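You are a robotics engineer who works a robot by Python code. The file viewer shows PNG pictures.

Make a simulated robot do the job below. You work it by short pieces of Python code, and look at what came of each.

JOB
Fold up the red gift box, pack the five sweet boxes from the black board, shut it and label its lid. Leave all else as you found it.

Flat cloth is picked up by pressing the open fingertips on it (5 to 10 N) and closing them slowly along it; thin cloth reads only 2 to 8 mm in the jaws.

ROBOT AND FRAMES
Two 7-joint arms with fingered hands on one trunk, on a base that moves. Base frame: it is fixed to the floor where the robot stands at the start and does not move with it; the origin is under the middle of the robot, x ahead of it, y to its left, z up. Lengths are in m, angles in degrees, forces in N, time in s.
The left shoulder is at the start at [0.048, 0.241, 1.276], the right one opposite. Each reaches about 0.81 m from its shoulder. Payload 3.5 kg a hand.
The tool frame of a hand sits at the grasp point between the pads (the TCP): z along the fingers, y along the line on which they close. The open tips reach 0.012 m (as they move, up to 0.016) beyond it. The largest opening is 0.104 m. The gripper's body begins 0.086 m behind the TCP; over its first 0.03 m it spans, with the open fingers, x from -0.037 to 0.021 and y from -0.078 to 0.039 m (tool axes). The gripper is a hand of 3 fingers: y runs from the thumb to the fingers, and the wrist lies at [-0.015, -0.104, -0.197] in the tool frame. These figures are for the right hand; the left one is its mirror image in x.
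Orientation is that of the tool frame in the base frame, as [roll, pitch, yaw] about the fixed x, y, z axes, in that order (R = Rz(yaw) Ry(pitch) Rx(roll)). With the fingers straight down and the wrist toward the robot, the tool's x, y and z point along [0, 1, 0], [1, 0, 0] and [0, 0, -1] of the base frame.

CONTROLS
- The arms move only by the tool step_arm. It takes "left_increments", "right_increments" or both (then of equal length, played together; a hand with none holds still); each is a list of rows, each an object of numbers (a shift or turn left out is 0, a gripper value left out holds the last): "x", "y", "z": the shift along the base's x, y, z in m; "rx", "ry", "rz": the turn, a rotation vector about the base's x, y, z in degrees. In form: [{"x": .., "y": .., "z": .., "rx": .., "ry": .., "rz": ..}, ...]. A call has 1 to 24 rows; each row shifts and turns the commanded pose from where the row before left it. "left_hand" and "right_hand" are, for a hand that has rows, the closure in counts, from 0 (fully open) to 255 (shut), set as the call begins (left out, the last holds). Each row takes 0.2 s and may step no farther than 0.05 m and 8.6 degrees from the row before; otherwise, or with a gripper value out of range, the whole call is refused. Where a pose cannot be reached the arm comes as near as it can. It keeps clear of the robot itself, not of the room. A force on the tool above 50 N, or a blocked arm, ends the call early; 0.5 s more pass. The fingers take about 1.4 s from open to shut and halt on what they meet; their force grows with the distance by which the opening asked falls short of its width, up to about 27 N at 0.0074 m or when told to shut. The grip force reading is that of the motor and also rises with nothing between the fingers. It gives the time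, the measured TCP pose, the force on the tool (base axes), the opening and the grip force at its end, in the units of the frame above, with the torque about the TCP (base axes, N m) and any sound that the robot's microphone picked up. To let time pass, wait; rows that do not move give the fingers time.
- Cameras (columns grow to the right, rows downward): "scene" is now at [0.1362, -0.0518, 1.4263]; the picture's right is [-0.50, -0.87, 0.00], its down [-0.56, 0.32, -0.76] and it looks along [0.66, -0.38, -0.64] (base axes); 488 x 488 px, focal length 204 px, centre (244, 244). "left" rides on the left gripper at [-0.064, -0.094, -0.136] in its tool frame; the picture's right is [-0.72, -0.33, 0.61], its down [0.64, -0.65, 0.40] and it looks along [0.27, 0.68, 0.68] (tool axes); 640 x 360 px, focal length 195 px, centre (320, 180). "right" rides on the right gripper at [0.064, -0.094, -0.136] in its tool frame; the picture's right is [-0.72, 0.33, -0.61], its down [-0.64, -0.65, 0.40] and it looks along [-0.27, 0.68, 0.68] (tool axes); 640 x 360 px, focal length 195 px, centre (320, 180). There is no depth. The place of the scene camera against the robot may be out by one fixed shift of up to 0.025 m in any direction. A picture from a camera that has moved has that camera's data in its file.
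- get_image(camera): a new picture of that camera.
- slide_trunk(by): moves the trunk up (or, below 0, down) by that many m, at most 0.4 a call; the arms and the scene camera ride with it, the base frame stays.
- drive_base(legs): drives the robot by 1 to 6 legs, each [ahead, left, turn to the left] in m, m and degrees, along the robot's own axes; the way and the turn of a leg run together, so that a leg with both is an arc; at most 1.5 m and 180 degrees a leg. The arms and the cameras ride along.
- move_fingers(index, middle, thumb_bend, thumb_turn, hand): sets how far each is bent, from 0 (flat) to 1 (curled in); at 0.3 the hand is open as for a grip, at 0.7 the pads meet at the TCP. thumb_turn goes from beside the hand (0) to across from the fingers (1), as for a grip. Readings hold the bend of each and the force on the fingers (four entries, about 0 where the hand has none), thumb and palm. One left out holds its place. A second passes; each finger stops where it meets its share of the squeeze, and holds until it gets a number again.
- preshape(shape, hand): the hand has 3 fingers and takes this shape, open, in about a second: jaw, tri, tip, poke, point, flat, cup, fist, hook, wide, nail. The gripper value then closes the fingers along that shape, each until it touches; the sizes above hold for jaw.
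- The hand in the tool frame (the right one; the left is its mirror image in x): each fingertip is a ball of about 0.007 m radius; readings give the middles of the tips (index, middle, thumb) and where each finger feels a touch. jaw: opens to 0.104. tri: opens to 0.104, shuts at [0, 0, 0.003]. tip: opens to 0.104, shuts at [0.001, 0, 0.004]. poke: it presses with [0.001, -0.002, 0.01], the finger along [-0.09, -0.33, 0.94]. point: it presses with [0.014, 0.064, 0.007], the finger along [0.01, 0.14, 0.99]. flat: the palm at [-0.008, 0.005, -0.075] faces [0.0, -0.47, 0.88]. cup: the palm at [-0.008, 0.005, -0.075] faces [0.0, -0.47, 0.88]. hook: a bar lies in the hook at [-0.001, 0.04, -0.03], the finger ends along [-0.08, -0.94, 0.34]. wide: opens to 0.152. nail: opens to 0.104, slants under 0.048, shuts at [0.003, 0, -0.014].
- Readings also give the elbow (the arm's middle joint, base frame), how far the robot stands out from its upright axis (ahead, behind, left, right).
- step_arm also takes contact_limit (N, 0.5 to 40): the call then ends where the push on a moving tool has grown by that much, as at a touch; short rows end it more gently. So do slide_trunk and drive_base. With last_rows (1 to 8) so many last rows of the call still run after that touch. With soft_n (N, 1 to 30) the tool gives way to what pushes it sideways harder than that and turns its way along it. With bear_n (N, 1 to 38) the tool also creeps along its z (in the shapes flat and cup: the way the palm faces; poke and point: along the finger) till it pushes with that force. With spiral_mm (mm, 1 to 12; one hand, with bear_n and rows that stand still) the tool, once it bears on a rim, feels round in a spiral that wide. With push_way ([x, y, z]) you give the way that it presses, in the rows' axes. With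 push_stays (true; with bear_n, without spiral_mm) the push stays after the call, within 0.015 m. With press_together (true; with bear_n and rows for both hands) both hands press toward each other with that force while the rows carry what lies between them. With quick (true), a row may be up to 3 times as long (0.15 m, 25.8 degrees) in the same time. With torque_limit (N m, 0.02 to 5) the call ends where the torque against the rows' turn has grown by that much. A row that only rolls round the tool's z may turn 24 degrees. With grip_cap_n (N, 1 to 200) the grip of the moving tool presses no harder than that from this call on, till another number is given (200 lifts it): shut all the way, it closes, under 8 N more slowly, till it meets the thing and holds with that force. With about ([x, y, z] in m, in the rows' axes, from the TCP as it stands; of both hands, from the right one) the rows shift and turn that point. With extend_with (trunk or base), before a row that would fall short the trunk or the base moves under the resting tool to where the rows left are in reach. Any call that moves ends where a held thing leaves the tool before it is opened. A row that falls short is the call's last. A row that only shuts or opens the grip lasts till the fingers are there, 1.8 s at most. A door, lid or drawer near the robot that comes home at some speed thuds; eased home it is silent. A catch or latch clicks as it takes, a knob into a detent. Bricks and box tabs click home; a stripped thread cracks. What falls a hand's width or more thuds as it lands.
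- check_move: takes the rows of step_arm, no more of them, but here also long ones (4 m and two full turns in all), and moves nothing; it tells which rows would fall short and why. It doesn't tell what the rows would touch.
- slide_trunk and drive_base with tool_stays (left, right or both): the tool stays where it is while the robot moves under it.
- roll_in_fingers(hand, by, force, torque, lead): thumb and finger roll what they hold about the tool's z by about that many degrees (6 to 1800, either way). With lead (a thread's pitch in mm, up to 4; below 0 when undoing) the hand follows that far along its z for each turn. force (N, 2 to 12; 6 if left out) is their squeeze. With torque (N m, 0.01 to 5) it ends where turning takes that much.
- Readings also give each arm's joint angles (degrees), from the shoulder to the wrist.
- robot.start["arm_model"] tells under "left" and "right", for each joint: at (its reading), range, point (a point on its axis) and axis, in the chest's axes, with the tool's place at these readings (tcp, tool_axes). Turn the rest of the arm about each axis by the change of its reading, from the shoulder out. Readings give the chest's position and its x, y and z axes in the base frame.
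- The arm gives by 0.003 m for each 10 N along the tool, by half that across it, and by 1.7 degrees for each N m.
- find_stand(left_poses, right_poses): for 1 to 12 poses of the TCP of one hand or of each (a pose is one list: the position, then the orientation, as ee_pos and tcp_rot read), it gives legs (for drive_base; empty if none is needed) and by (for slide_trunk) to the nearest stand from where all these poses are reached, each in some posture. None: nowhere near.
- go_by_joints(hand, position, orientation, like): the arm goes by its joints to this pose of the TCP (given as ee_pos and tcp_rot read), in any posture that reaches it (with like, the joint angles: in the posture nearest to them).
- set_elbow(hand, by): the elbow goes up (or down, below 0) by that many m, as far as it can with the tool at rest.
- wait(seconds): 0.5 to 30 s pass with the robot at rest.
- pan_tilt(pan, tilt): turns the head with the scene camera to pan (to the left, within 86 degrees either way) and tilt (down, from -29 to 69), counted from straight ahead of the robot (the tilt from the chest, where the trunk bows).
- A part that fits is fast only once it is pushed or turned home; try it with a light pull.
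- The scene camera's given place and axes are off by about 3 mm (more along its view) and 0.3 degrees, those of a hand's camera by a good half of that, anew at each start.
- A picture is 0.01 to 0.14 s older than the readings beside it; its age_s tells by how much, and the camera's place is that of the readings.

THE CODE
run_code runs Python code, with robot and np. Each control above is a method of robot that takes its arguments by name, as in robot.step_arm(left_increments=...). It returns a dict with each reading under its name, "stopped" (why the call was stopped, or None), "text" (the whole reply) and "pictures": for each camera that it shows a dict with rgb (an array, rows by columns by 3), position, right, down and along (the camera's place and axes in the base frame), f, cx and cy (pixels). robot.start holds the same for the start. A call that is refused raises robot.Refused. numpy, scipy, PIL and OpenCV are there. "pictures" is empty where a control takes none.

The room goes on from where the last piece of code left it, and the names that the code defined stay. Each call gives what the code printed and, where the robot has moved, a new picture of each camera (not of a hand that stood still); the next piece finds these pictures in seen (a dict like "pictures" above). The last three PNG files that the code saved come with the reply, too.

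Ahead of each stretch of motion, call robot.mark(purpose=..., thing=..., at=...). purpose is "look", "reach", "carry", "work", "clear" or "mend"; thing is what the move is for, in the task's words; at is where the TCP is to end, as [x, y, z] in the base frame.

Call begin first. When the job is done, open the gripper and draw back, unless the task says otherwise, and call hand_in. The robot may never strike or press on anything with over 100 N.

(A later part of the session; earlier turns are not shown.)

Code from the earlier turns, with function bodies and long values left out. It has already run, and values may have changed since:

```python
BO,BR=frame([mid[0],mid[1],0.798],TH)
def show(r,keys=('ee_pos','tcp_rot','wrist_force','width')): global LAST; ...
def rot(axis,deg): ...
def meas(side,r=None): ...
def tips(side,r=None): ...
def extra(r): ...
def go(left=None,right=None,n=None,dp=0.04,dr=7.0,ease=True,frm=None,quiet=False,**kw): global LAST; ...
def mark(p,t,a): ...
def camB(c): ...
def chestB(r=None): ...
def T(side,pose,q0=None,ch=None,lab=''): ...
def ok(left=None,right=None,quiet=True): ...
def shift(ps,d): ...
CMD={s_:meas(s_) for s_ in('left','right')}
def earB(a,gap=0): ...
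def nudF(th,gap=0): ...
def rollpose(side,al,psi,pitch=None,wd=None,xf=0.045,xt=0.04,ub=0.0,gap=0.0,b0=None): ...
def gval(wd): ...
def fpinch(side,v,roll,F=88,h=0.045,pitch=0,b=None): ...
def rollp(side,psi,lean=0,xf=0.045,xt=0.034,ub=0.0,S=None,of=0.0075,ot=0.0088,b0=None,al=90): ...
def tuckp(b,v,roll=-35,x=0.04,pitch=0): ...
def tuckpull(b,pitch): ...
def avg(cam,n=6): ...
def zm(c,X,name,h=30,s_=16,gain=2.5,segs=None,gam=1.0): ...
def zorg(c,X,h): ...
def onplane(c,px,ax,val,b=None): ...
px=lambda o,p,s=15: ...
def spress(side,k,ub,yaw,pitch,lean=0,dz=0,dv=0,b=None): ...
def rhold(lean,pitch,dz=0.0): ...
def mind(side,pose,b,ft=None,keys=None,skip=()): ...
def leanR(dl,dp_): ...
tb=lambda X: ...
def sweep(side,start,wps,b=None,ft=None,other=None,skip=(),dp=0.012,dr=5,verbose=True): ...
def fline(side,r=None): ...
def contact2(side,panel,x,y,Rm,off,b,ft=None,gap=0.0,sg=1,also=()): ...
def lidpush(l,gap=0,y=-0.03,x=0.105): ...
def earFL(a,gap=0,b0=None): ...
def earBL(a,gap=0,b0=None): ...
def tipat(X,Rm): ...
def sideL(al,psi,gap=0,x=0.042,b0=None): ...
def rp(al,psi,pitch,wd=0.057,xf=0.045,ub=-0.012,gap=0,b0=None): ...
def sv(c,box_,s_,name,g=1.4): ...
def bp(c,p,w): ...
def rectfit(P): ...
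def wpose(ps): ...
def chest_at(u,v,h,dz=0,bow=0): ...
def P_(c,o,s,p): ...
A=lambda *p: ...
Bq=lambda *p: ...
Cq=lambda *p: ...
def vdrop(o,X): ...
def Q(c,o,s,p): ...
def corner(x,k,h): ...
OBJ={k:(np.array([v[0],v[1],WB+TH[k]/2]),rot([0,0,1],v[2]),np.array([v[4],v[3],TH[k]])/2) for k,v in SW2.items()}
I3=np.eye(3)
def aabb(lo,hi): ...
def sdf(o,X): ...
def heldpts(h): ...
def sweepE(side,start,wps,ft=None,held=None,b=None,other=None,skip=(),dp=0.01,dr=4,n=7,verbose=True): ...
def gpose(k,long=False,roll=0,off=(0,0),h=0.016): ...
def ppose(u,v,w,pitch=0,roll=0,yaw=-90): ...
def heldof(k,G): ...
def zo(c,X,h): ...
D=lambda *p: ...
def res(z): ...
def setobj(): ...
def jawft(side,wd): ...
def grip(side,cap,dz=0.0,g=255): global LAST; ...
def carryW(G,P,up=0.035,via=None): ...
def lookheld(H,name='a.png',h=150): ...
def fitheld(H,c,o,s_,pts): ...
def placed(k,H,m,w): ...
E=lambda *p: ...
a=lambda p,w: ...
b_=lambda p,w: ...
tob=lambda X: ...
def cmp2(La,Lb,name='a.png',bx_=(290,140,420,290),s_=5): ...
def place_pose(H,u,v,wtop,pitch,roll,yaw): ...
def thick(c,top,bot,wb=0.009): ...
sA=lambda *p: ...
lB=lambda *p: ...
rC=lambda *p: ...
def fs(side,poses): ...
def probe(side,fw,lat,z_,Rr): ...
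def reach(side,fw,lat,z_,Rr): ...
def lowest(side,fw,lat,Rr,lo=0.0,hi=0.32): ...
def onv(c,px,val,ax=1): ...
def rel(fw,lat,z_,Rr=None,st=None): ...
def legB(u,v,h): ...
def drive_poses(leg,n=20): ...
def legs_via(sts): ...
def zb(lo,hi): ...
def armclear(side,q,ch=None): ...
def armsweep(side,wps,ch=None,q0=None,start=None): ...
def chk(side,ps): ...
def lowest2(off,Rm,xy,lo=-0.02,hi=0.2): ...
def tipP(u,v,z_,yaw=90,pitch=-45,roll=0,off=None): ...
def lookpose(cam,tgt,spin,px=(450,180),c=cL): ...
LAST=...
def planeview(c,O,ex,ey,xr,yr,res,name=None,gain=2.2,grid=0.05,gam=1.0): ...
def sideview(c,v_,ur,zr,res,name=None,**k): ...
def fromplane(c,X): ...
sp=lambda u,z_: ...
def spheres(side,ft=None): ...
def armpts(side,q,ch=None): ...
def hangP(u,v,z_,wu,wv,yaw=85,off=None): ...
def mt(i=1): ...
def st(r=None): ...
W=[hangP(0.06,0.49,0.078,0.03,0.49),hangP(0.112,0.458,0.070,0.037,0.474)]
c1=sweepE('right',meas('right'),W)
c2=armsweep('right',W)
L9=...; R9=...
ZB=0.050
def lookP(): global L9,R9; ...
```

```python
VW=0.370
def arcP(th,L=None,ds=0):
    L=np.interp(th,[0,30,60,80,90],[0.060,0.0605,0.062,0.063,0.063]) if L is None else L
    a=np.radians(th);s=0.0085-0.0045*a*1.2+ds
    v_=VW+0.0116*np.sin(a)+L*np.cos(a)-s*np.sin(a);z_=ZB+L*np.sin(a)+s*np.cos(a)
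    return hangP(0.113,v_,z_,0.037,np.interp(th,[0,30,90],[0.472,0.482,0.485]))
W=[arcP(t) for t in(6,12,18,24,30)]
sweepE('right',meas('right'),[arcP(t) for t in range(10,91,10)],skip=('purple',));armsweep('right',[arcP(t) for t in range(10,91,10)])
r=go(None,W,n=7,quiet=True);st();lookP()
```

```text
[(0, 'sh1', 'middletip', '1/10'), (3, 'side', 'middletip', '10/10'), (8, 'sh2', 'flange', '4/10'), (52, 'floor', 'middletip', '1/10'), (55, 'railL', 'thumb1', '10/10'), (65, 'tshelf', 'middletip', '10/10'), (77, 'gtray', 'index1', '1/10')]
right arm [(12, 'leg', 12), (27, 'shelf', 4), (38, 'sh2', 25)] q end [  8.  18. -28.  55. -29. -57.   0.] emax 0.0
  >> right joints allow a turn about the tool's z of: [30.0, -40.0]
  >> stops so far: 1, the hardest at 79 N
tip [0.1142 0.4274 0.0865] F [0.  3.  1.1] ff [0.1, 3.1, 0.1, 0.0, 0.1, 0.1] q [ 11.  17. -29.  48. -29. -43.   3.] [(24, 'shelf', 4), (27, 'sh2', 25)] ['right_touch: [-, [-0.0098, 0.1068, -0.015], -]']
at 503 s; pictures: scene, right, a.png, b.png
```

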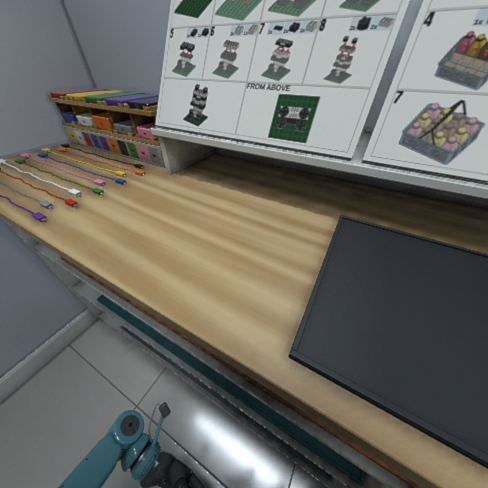

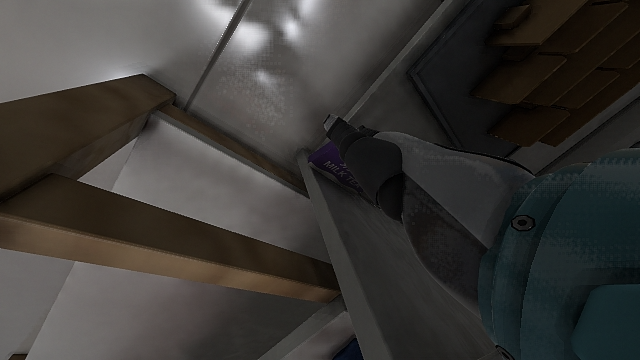

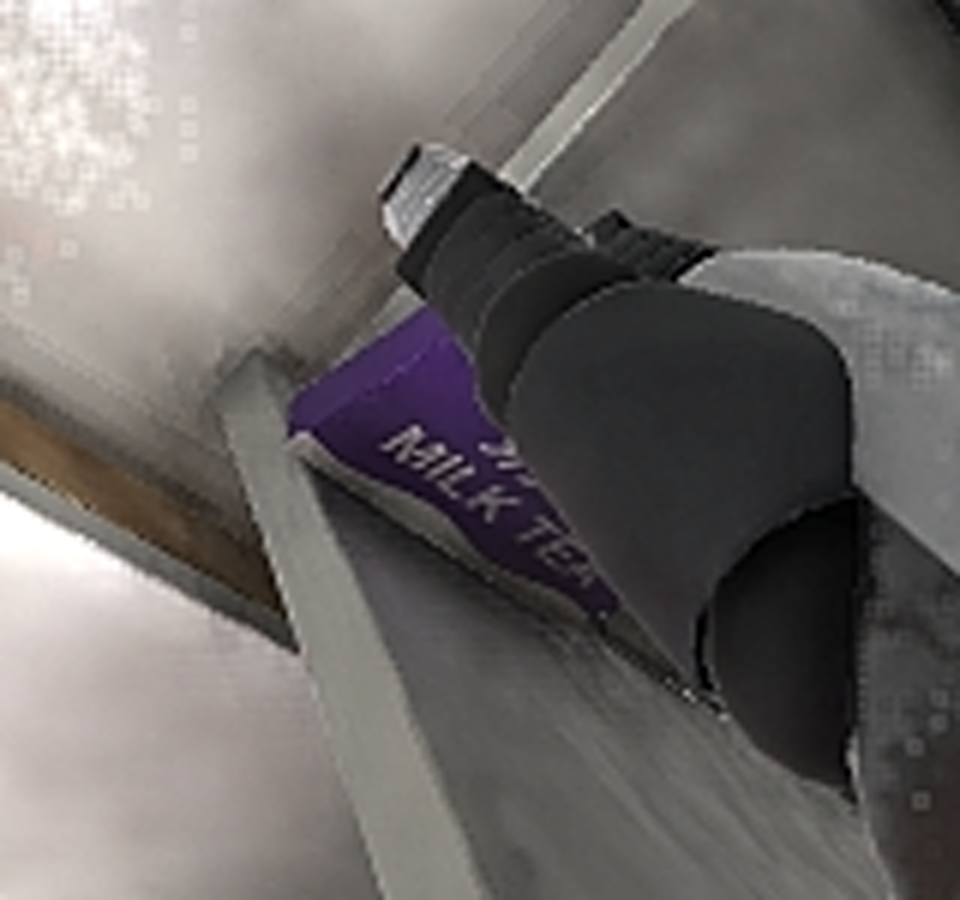

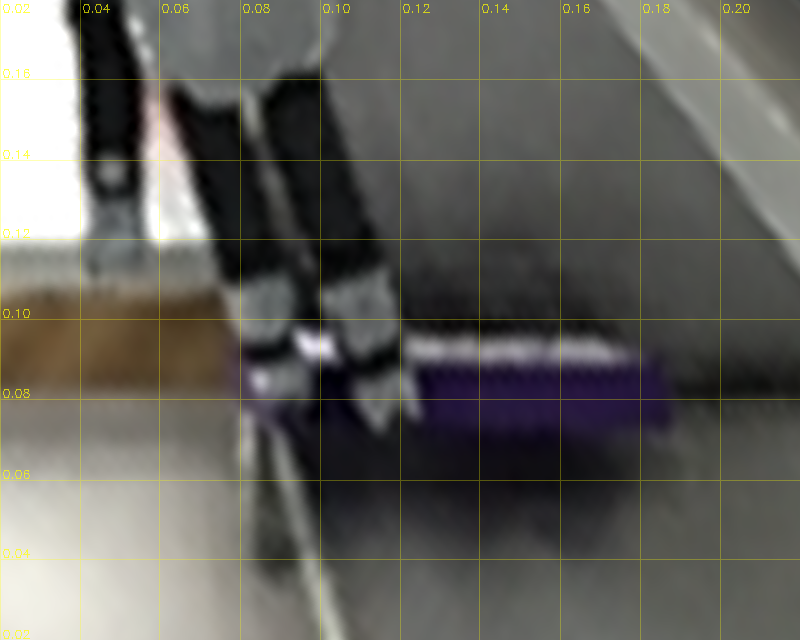

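```python
r=go(None,[arcP(t) for t in(36,42,48,54,60)],n=7,quiet=True);st();lookP()
```

```text
>> right joints allow a turn about the tool's z of: [40.0, -50.0]
  >> stops so far: 1, the hardest at 79 N
tip [0.1124 0.407  0.1082] F [0.3 2.3 2.8] ff [0.0, 3.2, 0.0, 0.0, 0.0, 0.1] q [  7.  19. -28.  57. -27. -51.   0.] [(10, 'leg', 12), (28, 'shelf', 4)] ['right_touch: [-, [-0.0089, 0.1068, -0.0135], -]']
at 504 s; pictures: scene, right, a.png, b.png
```

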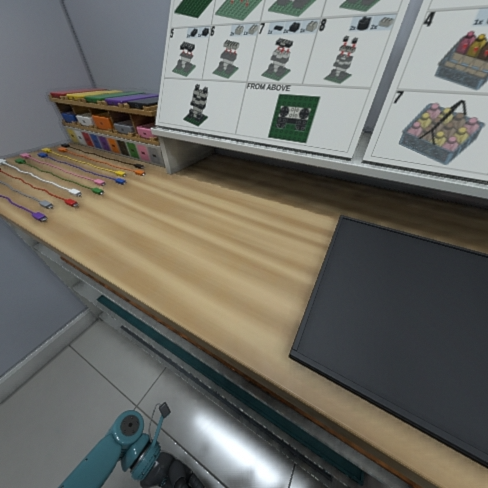

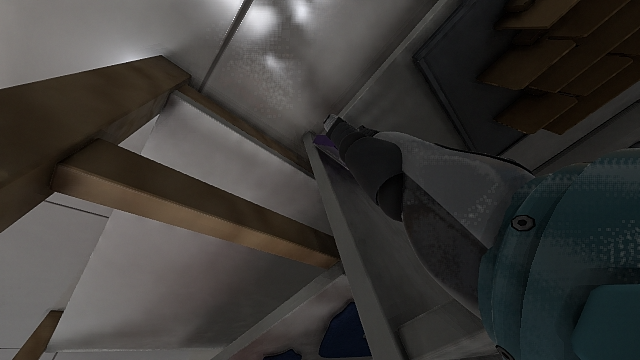

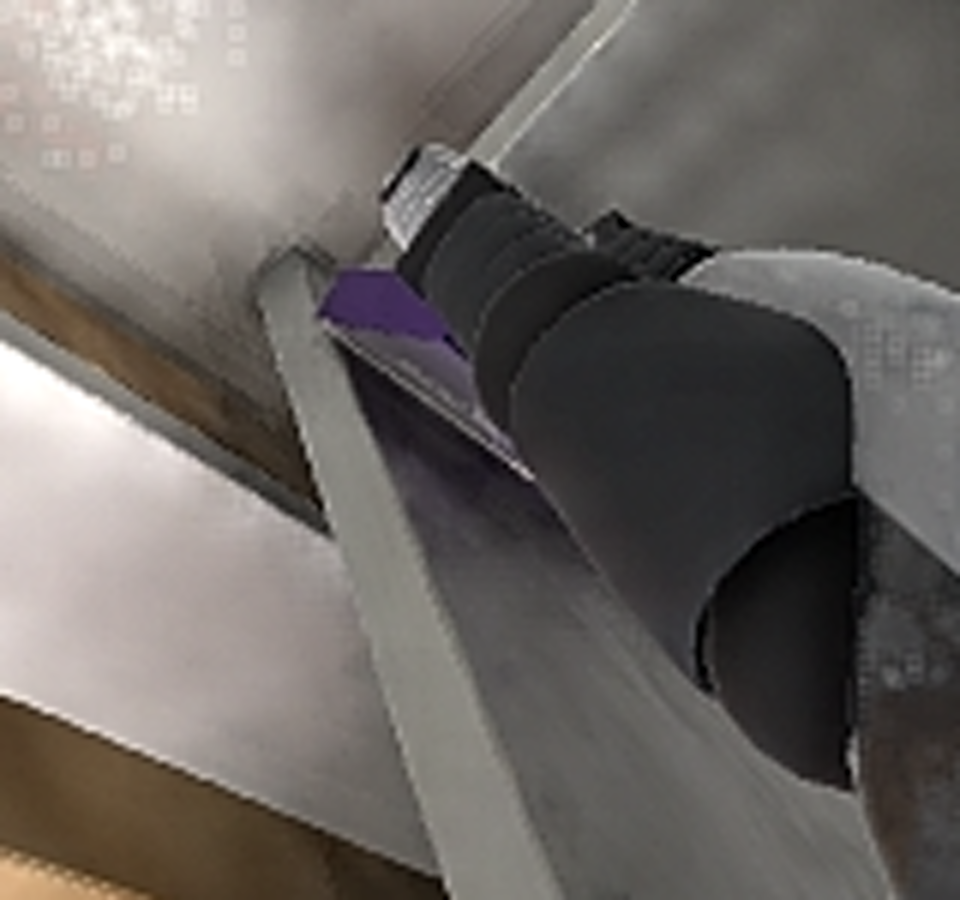

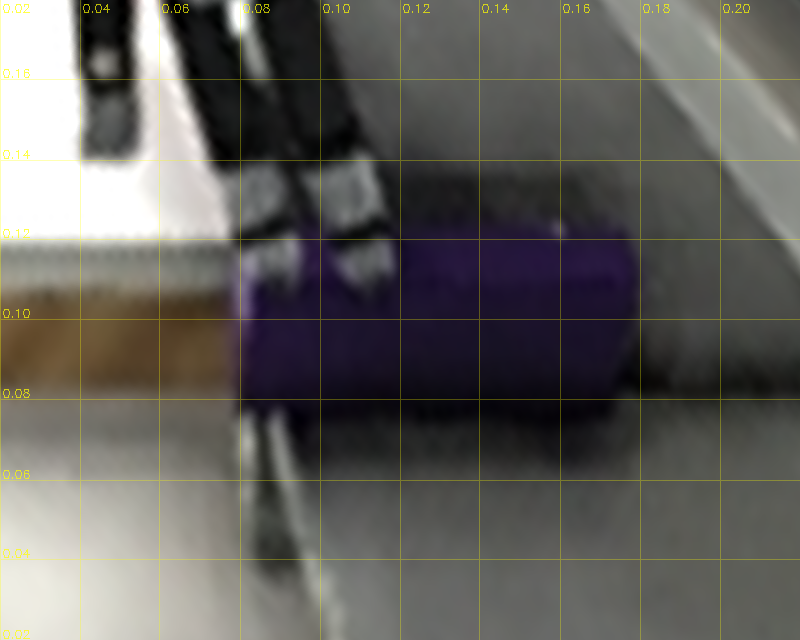

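```python
def arcP(th,L=None,ds=0.001):
    L=np.interp(th,[0,30,60,80,90],[0.060,0.0605,0.062,0.0628,0.063]) if L is None else L
    a=np.radians(th);s=0.0085-0.0045*a*1.2+ds
    v_=VW+0.0116*np.sin(a)+L*np.cos(a)-s*np.sin(a);z_=ZB+L*np.sin(a)+s*np.cos(a)
    return hangP(0.113,v_,z_,0.037,np.interp(th,[0,30,60,90],[0.472,0.482,0.4835,0.488]))
r=go(None,[arcP(t) for t in(66,72,78,84,90)],n=7,quiet=True);st();lookP()
```

```text
>> right joints allow a turn about the tool's z of: [40.0, -50.0]
  >> stops so far: 1, the hardest at 79 N
tip [0.1137 0.3812 0.1141] F [-1.3  1.2  4.9] ff [0.0, 4.4, 0.0, 0.0, 0.1, 0.0] q [  8.  18. -28.  54. -30. -58.   1.] [(18, 'leg', 12), (27, 'shelf', 4)] ['right_touch: [-, [-0.009, 0.1119, -0.0178], -]']
at 506 s; pictures: scene, right, a.png, b.png
```

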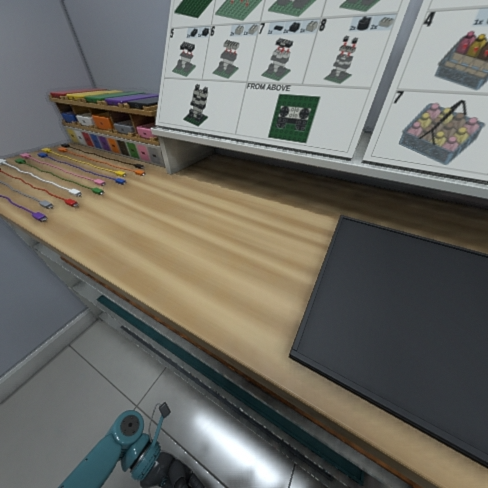

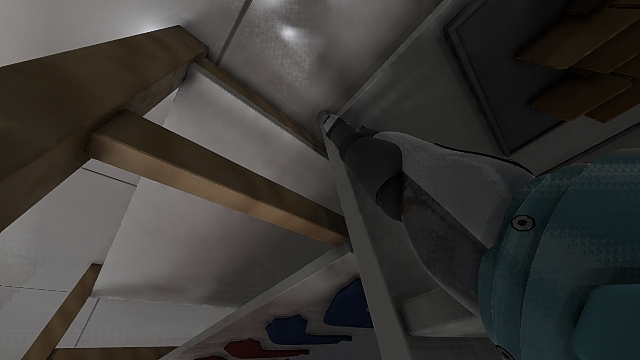

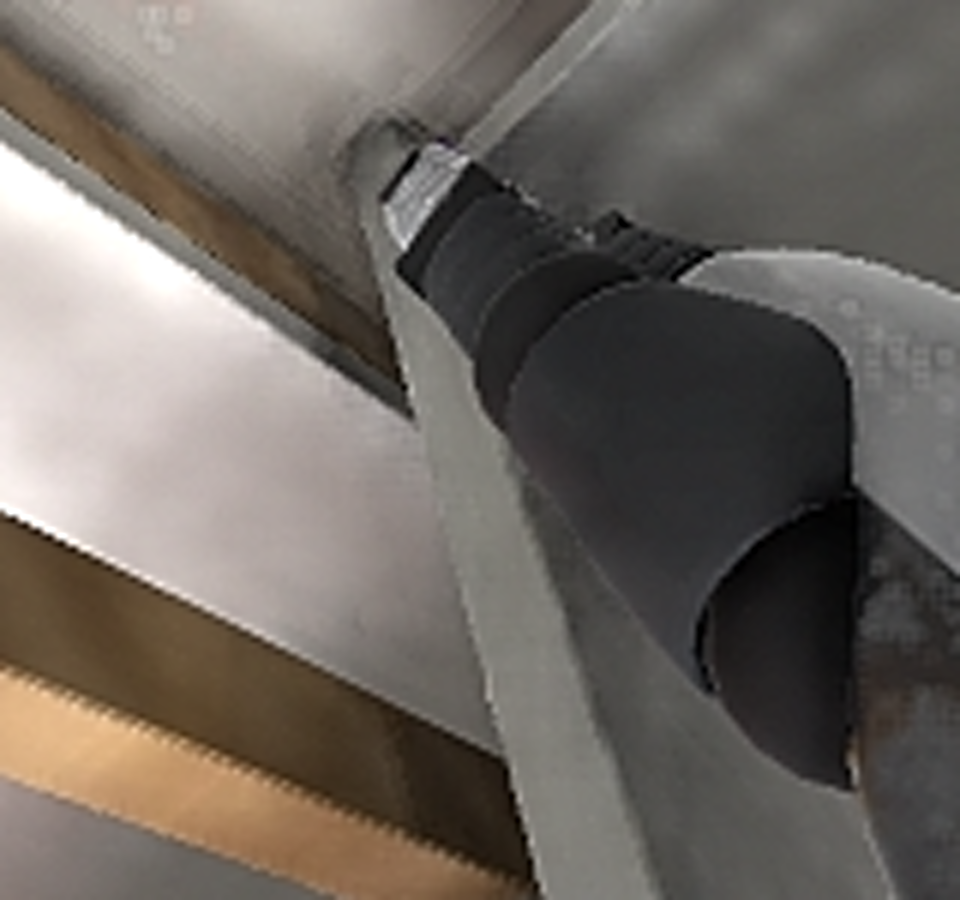

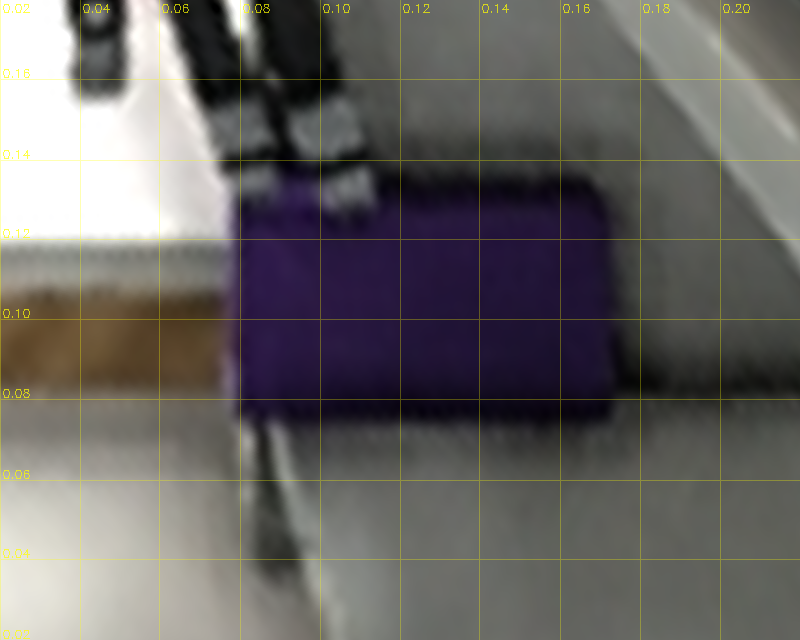

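```python
OBJ['purple']=(np.array([0.134,0.3775,ZB+0.03-0.798]),I3,np.array([0.0505,0.0058,0.03]))
W=[hangP(0.113,0.383,0.121,0.037,0.49),hangP(0.116,0.396,0.119,0.033,0.495,82),hangP(0.124,0.399,0.100,0.028,0.487,79),hangP(0.126,0.395,0.084,0.027,0.478,78)]
c1=sweepE('right',W[0],W[1:]);c2=armsweep('right',W)
P2=hangP(0.126,0.378,0.084,0.027,0.472,78);P3=hangP(0.099,0.380,0.083,0.02,0.472,78);sweepE('right',P2,[P3])
if c1>1 and c2>5 and ok(None,W):
    r=go(None,W[:1],quiet=True);st()
    r=go(None,W[1:],dp=0.012,quiet=True);st()
    r=go(None,[P2],dp=0.003,ease=False,contact_limit=3,quiet=True);st();lookP()
```

```text
[(2, 'side', 'middletip', '1/7'), (4, 'purple', 'middletip', '1/7'), (7, 'sh2', 'palm', '1/7'), (25, 'sh1', 'middletip', '7/7'), (57, 'railL', 'thumb2', '1/7'), (58, 'tshelf', 'middletip', '7/7'), (77, 'floor', 'middletip', '7/7')]
right arm [(11, 'leg', 12), (29, 'shelf', 4), (42, 'sh2', 25)] q end [ 15.  14. -30.  35. -39. -44.  21.] emax 0.0
[(-12, 'purple', 'middletip', '1/4'), (-3, 'side', 'middletip', '1/4'), (16, 'sh2', 'flange', '1/4'), (24, 'sh1', 'middletip', '4/4'), (42, 'tshelf', 'middletip', '1/4'), (48, 'railL', 'thumb0', '1/4'), (76, 'floor', 'middletip', '4/4')]
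  >> right joints allow a turn about the tool's z of: [40.0, -60.0]
  >> stops so far: 1, the hardest at 79 N
tip [0.1135 0.3822 0.1202] F [0.2 0.2 0. ] ff [0.0, 0.0, 0.1, 0.0, 0.0, 0.1] q [  7.  18. -27.  57. -29. -60.  -0.] [(12, 'leg', 12), (27, 'shelf', 4)] []
  >> right joints allow a turn about the tool's z of: [10.0, -40.0]
  >> stops so far: 1, the hardest at 79 N
tip [0.1271 0.3942 0.0839] F [ 0.3 -0.5 -1. ] ff [0.0, 0.0, 0.0, 0.0, 0.0, 0.0] q [ 16.  13. -29.  34. -41. -44.  21.] [(20, 'shelf', 4), (25, 'sh2', 25)] []
  >> right joints allow a turn about the tool's z of: [10.0, -40.0]
  >> stops so far: 1, the hardest at 79 N
  >> stopped in row 5 (right hand): the force on the tool changed by as much as was asked; the commanded pose now lies on the row's line, as far along as the tool got
tip [0.1266 0.389  0.0832] F [ 0.7  3.1 -1.1] ff [0.0, 2.2, 0.0, 0.0, 0.0, 0.0] q [ 16.  13. -29.  32. -42. -43.  22.] [(20, 'shelf', 4), (26, 'sh2', 25)] ['right_touch: [-, [-0.0108, 0.1055, -0.0161], -]']
at 510 s; pictures: scene, right, a.png, b.png
```

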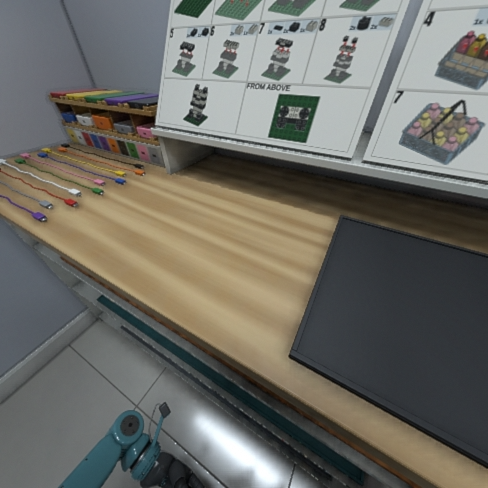

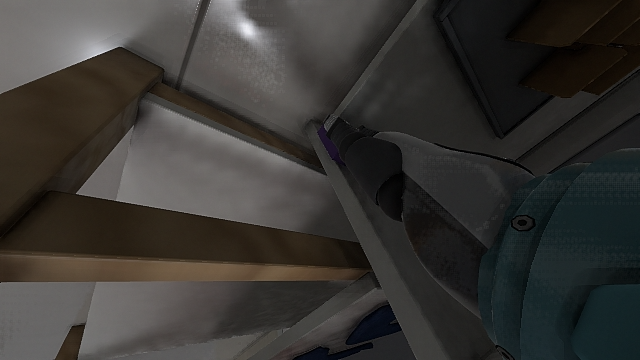

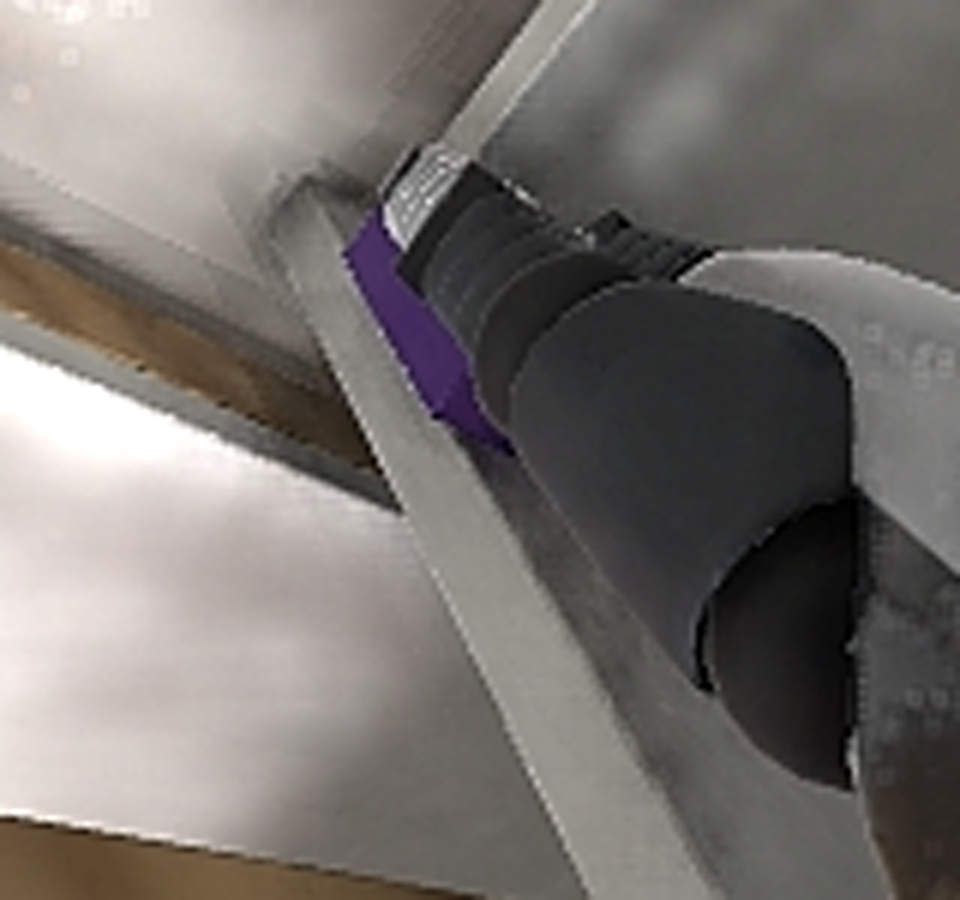

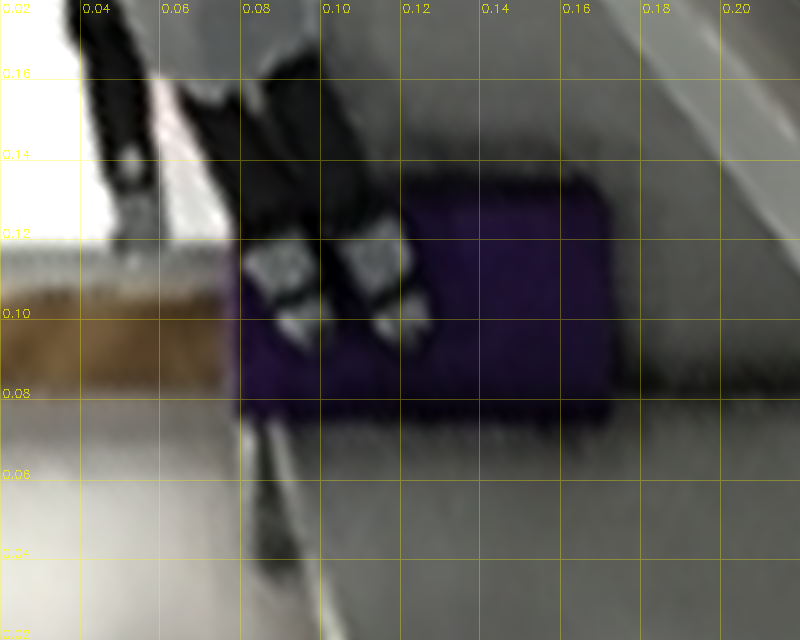

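```python
r=go(None,[shift(CMD['right'],[-0.014,0,0])],dp=0.005,ease=False,quiet=True);st()
def lookP():
    global R9,L9
    R9=avg('right',8);L9=avg('left',16);sv(R9,(260,90,420,240),5,'a.png',2.2);sideview(L9,0.385,(0.02,0.22),(0.0,0.17),0.00025,'b.png',gain=3.5,grid=0.02)
lookP()
```

```text
>> right joints allow a turn about the tool's z of: [10.0, -40.0]
  >> stops so far: 1, the hardest at 79 N
tip [0.1136 0.3885 0.0839] F [ 0.9  3.9 -0.8] ff [0.0, 3.9, 0.0, 0.0, 0.1, 0.1] q [ 15.  12. -30.  32. -43. -44.  25.] [(22, 'shelf', 4), (38, 'sh2', 25)] ['right_touch: [-, [-0.0117, 0.1058, -0.0152], -]']
at 511 s; pictures: scene, right, a.png, b.png
```

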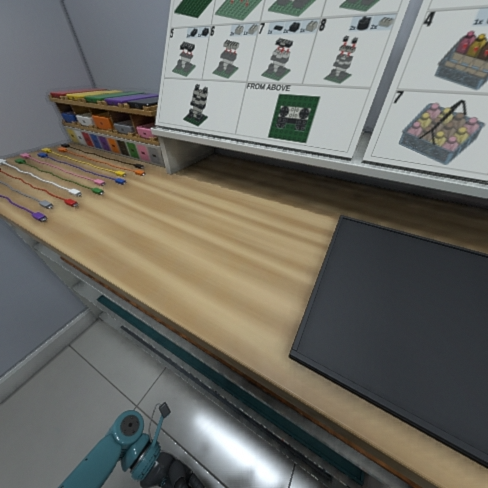

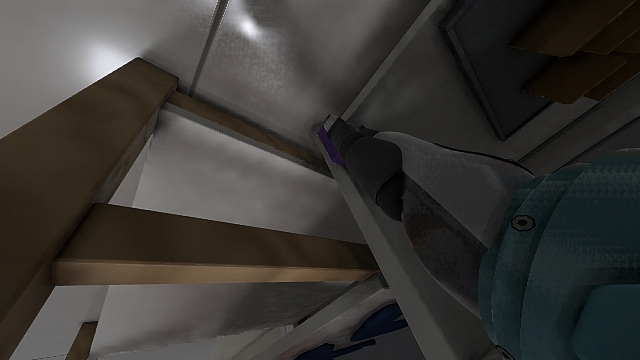

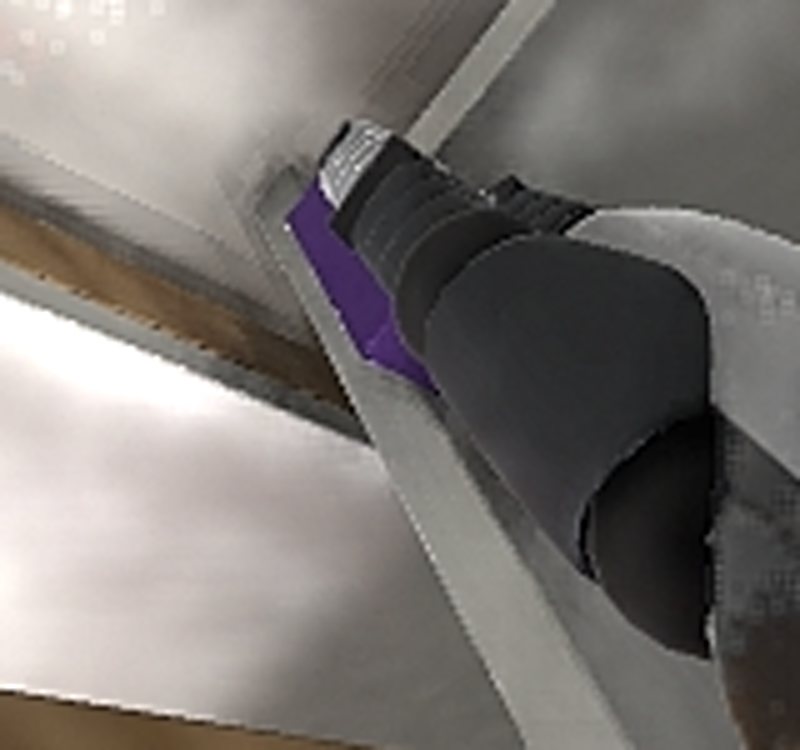

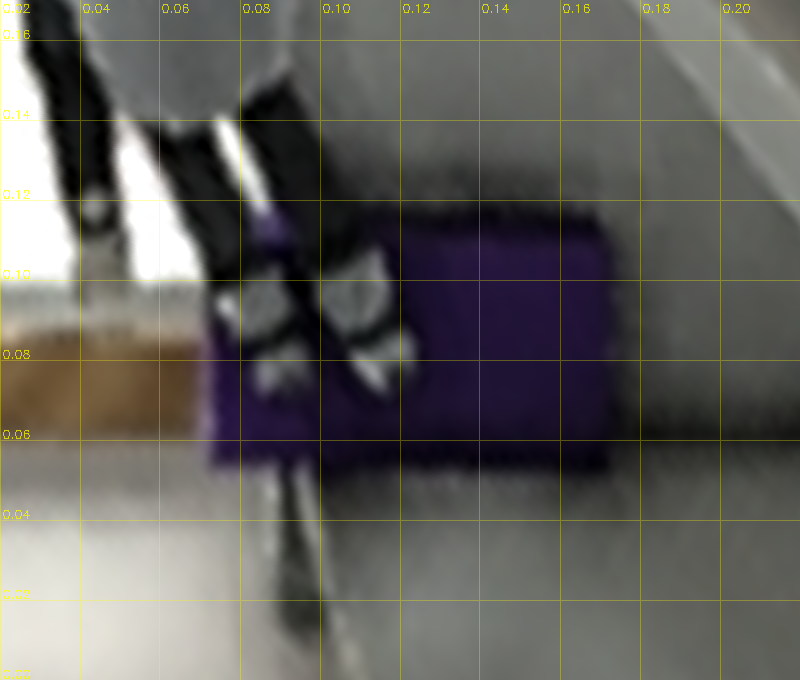

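```python
r=go(None,[shift(CMD['right'],[-0.0125,0.0005,0])],dp=0.005,ease=False,quiet=True);st()
r=go(None,[shift(CMD['right'],[0,0.012,0])],dp=0.006,ease=False,quiet=True);st();CMD['right']=meas('right');lookP()
```

```text
>> right joints allow a turn about the tool's z of: [10.0, -40.0]
  >> stops so far: 1, the hardest at 79 N
tip [0.1016 0.3895 0.0843] F [ 1.5  3.5 -0.8] ff [0.0, 4.0, 0.1, 0.0, 0.0, 0.1] q [ 14.  11. -30.  32. -44. -44.  27.] [(24, 'shelf', 4), (49, 'sh2', 25)] ['right_touch: [-, [-0.0122, 0.1042, -0.0156], -]']
  >> right joints allow a turn about the tool's z of: [10.0, -40.0]
  >> stops so far: 1, the hardest at 79 N
tip [0.0964 0.3904 0.084 ] F [-0.2  0.   0.1] ff [0.0, 0.3, 0.0, 0.1, 0.1, 0.1] q [ 15.  10. -30.  32. -44. -46.  26.] [(24, 'shelf', 4), (50, 'sh2', 25)] []
at 513 s; pictures: scene, right, a.png, b.png
```

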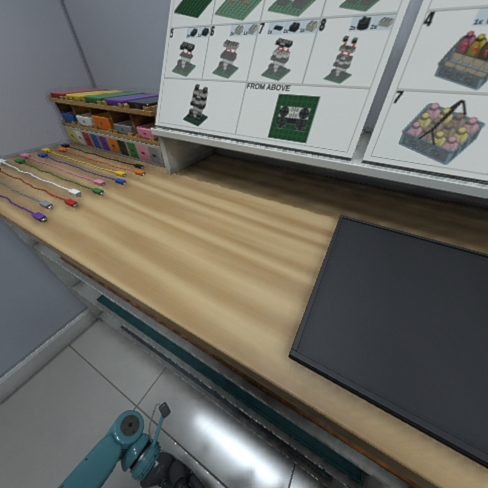

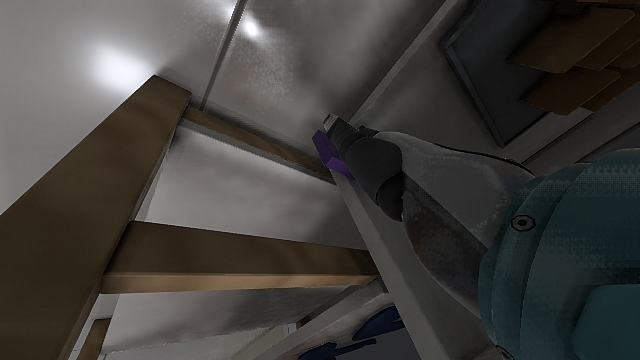

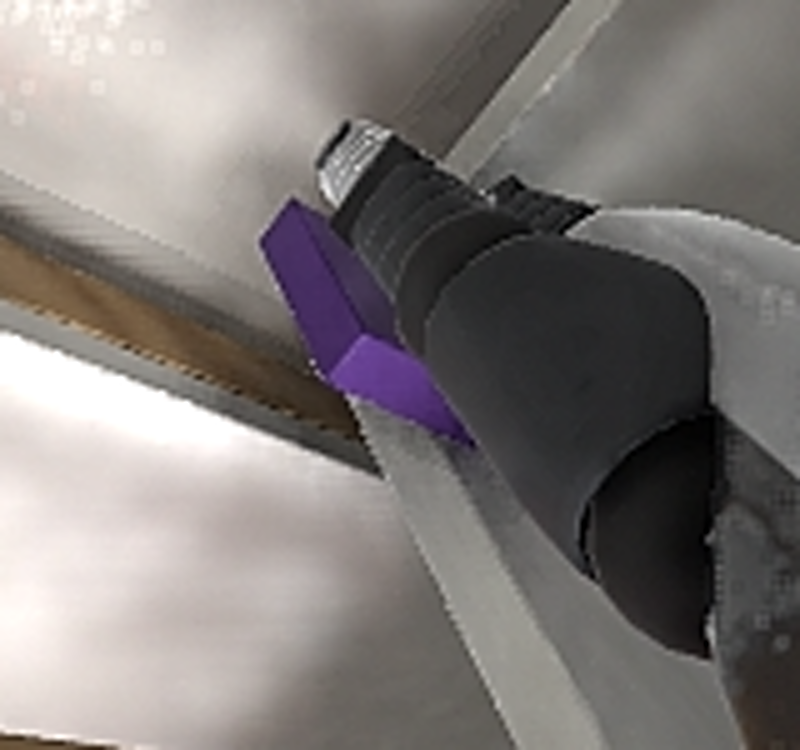

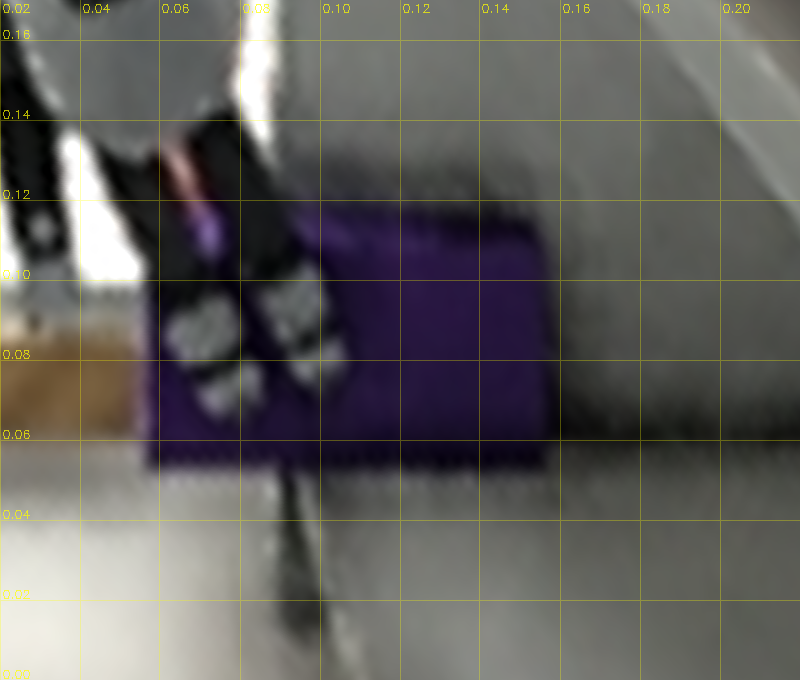

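```python
for p,z_ in(((259,240),0.05),((295,197),0.05),((330,383),0.11),((362,334),0.11),((470,443),0.11)): print(p,bp(R9,Q(R9,(260,90),5,p)[1:],z_-0.798).round(4))
OBJ['purple']=(np.array([0.1065,0.379,ZB+0.03-0.798]),I3,np.array([0.0505,0.0058,0.03]))
Z0=[0,0,0];m=meas('right')
pre=hangP(0.022,0.445,0.114,0.022,0.452,90,Z0)
W=[shift(m,[0,0.022,0.002]),hangP(0.06,0.47,0.075,0.02,0.475,85),pre]
c1=sweepE('right',shift(m,[0,0.003,0]),W);c2=armsweep('right',W);sweepE('right',pre,[],jawft('right',0.104))
if c1>0 and c2>5 and ok(None,W):
    r=go(None,W[:1],dp=0.011,ease=False,quiet=True)
    r=go(None,W[1:],dp=0.025,quiet=True);st()
    r=robot.preshape(shape='jaw',hand='right');show(r);lookP()
    base0=rel(0,0,0.798)[0];dB=np.array([0.005,-0.055,0]);chf=(chestB()[0]+dB,chestB()[1]);q_=LAST['right_joint angles']
    print(armclear('right',q_,chf));sweepE('right',meas('right'),[shift(meas('right'),dB)],jawft('right',0.03))
    for ps in(hangP(0.04,0.381,0.105,0.035,0.39,90,Z0),hangP(0.075,0.381,0.104,0.043,0.39,90,Z0),hangP(0.075,0.402,0.0995,0.043,0.405,90,Z0)):
        q_=T('right',ps,q_,chf);print(armclear('right',q_,chf));sweepE('right',ps,[],jawft('right',0.024),n=5)
```

```text
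(259, 240) [ 0.0557  0.369  -0.748 ]
(295, 197) [ 0.0566  0.3832 -0.748 ]
(330, 383) [ 0.0553  0.3703 -0.688 ]
(362, 334) [ 0.0535  0.3834 -0.688 ]
(470, 443) [ 0.0992  0.371  -0.688 ]
[(1, 'purple', 'middletip', '1/16'), (12, 'side', 'middletip', '1/16'), (23, 'sh1', 'middletip', '5/16'), (35, 'sh2', 'flange', '10/16'), (56, 'tshelf', 'middletip', '1/16'), (62, 'gtray', 'middletip', '13/16'), (68, 'floor', 'middletip', '11/16')]
right arm [(15, 'shelf', 5), (35, 'sh2', 25), (40, 'side', 12)] q end [ 15.  22. -49.  41.   8.  -8. -15.] emax 0.0
[(35, 'sh2', 'wrist', '1/1'), (40, 'purple', 'thumbtip', '1/1'), (58, 'sh1', 'middletip', '1/1'), (58, 'side', 'wrist', '1/1'), (66, 'railL', 'thumbtip', '1/1'), (71, 'leg', 'cam', '1/1'), (74, 'floor', 'indextip', '1/1')]
  >> right joints allow a turn about the tool's z of: [0.0, -40.0]
  >> stops so far: 1, the hardest at 79 N
  >> right joints allow a turn about the tool's z of: [20.0, 0.0]
  >> stops so far: 1, the hardest at 79 N
tip [0.036  0.5469 0.0795] F [0.1 1.  0.5] ff [0.0, 0.0, 0.1, 0.1, 0.0, 0.0] q [ 16.  23. -49.  41.  13.  -8. -20.] [(14, 'shelf', 5), (32, 'sh2', 25)] []
t 517.2 stopped: None
L B [-0.0893  0.8186 -0.4311] z [-0.09 -0.95  0.3 ] y [ 0.03 -0.31 -0.95] F [ 0.7 -0.2  0.5] w 0.0394 ff [0.0, 0.0, 0.0, 0.0, 0.0, 0.0] q [ 23.  14. -22.  62.  78. -91.  45.]
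R B [ 0.0236  0.4452 -0.6836] z [ 0.05 -0.5  -0.87] y [ 0.02  0.87 -0.5 ] F [-0.2 -0.4  0.7] w 0.0978 ff [0.0, 0.0, 0.0, 0.0, 0.0, 0.0] q [ 16.  23. -50.  42.  13.  -8. -20.]
[(8, 'table2', 6), (9, 'shelf', 5), (14, 'railU', 22)]
[(19, 'side', 'wrist', '7/7'), (20, 'purple', 'middletip', '7/7'), (27, 'leg', 'cam', '7/7'), (28, 'sh2', 'flange', '7/7'), (29, 'railU', 'wrist', '7/7'), (37, 'railL', 'thumb1', '7/7'), (64, 'sh1', 'middletip', '7/7')]
 [ 18.  20. -50.  32.  12.  -3. -20.] e 0.0 0.0 margin 30 elbow [ 0.01  0.37 -0.19] wrist [ 0.02  0.39 -0.47]
[(7, 'shelf', 5), (12, 'side', 25), (13, 'railU', 22)]
[(4, 'purple', 'middletip', '1/1'), (12, 'side', 'wrist', '1/1'), (19, 'sh2', 'wrist', '1/1'), (26, 'leg', 'cam', '1/1'), (28, 'railU', 'wrist', '1/1')]
 [ 17.  15. -29.  27.  -1.   1. -28.] e 0.0 0.0 margin 25 elbow [ 0.    0.39 -0.2 ] wrist [ 0.03  0.39 -0.48]
[(4, 'side', 25), (10, 'shelf', 5), (11, 'sh2', 25)]
[(3, 'purple', 'thumbtip', '1/1'), (5, 'side', 'wrist', '1/1'), (10, 'sh2', 'flange', '1/1'), (30, 'railU', 'wrist', '1/1'), (35, 'railL', 'thumb1', '1/1')]
 [ 20.  12. -30.  23.  -1.   3. -28.] e 0.0 0.0 margin 21 elbow [ 0.01  0.4  -0.2 ] wrist [ 0.03  0.4  -0.48]
[(8, 'shelf', 5), (9, 'sh2', 25), (11, 'side', 25)]
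[(-10, 'purple', 'thumbtip', '1/1'), (9, 'sh2', 'wrist', '1/1'), (11, 'side', 'wrist', '1/1'), (31, 'sh1', 'middletip', '1/1'), (44, 'railL', 'cam', '1/1')]
at 517 s; pictures: scene, right, a.png, b.png
```

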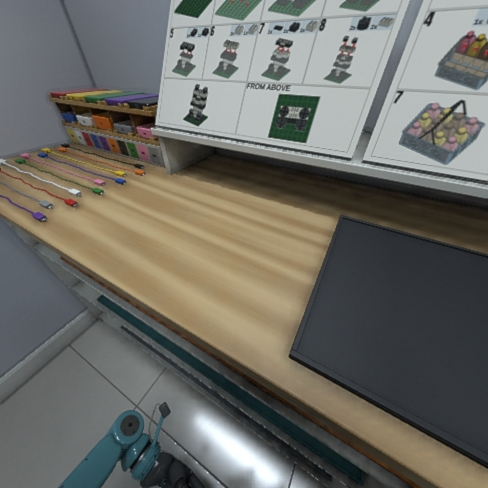

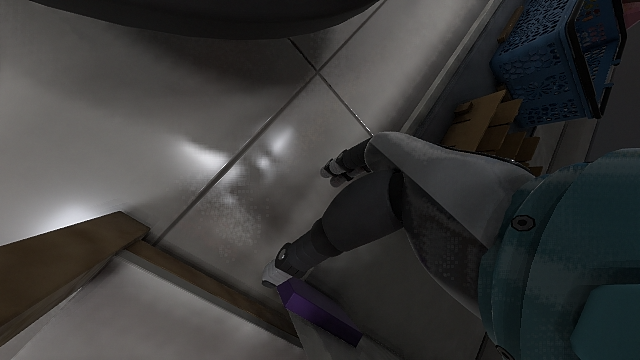

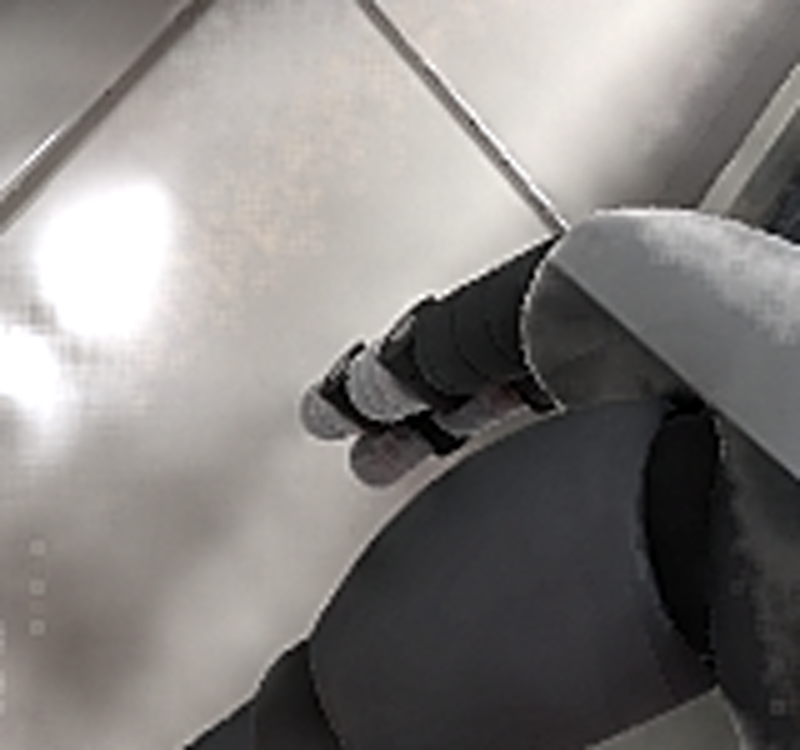

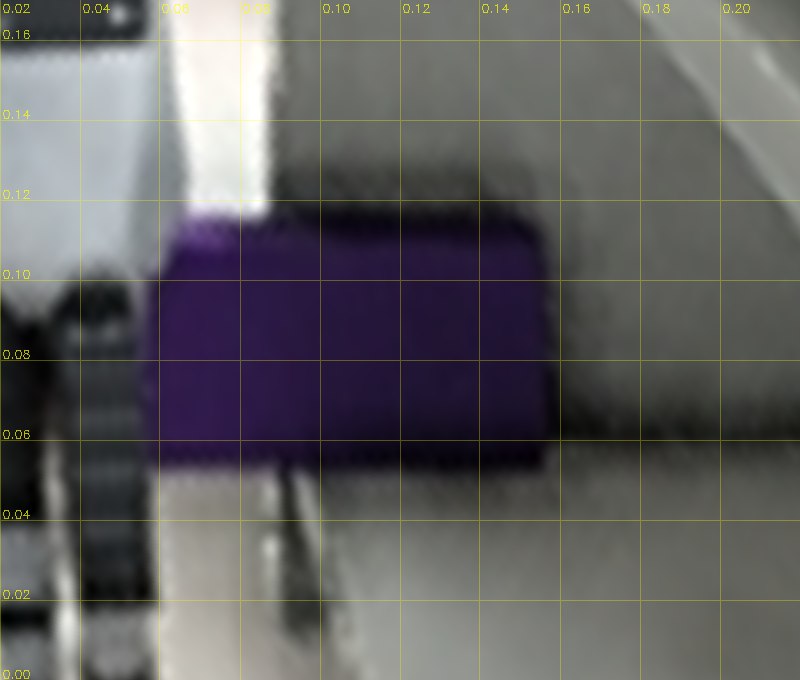

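```python
dB=np.array([0.001,-0.05,0]);chf=(chestB()[0]+dB,chestB()[1])
A0=hangP(0.026,0.381,0.107,0.024,0.392,90,Z0)
r=go(None,[shift(A0,-dB)],n=4,right_hand=gval(0.026),quiet=True);st();print(LAST['right_fingertips'],armclear('right',LAST['right_joint angles'],chf))
if armclear('right',LAST['right_joint angles'],chf)[0][0]>7:
    legs,DP=legs_via([(base0[0]+dB[0],base0[1]+dB[1],LAST['robot x, y, heading'][2]-5.95)]);print(legs)
    r=robot.drive_base(legs=legs);show(r);extra(r);st();print([(j+[0,0,0.798]).round(3) for j in armpts('right',r['right_joint angles'])[2]],(tips('right')+[0,0,0.798]).round(4))
    for s in('left','right'): CMD[s]=meas(s)
    def lookP(vv=0.385):
        global R9,L9
        R9=avg('right',8);L9=avg('left',16);sv(R9,(250,150,390,300),6,'a.png',2.2);sideview(L9,vv,(0.0,0.2),(0.0,0.2),0.00025,'b.png',gain=3.5,grid=0.02)
    lookP();sideview(L9,0.40,(-0.12,0.2),(0.0,0.72),0.0008,'c.png',gain=3)
```

```text
>> right joints allow a turn about the tool's z of: [0.0, 0.0]
  >> stops so far: 1, the hardest at 79 N
tip [0.0384 0.4477 0.0945] F [ 0.1 -0.2  0.4] ff [0.0, 0.0, 0.1, 0.0, 0.0, 0.0] q [ 17.  21. -51.  36.  14.  -5. -20.] [(12, 'shelf', 5), (28, 'sh2', 25)] []
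[[0.0054, 0.0209, 0.004], [-0.0114, 0.0219, 0.0042], [-0.0007, -0.0318, 0.0035]] [(11, 'shelf', 5), (14, 'railU', 22), (18, 'table2', 6)]
[[-0.024095741592463506, -0.043822314374177516, 0.0]]
t 520.0 stopped: None
L B [-0.0892  0.7703 -0.4302] z [-0.09 -0.95  0.3 ] y [ 0.03 -0.31 -0.95] F [0.1 0.5 0.2] w 0.0394 ff [0.0, 0.0, 0.1, 0.0, 0.0, 0.1] q [ 23.  14. -22.  62.  78. -91.  45.]
R B [ 0.0267  0.3832 -0.6892] z [ 0.06 -0.51 -0.86] y [ 0.02  0.86 -0.51] F [-0.5 -0.1  0.5] w 0.0264 ff [0.0, 0.0, 0.1, 0.0, 0.1, 0.0] q [ 17.  22. -51.  36.  14.  -5. -20.]
  >> stops so far: 1, the hardest at 79 N
tip [0.0383 0.3991 0.0961] F [-0.5 -0.1  0.5] ff [0.0, 0.0, 0.1, 0.0, 0.1, 0.0] q [ 17.  22. -51.  36.  14.  -5. -20.] [(13, 'shelf', 5), (16, 'railU', 22)] []
[array([-0.01 ,  0.464,  0.896]), array([0.002, 0.368, 0.609]), array([0.027, 0.394, 0.332])] [[0.0221 0.3991 0.0944]
 [0.0383 0.3991 0.0961]
 [0.0259 0.3641 0.1164]]
at 520 s; pictures: scene, right, left, a.png, b.png, c.png
```

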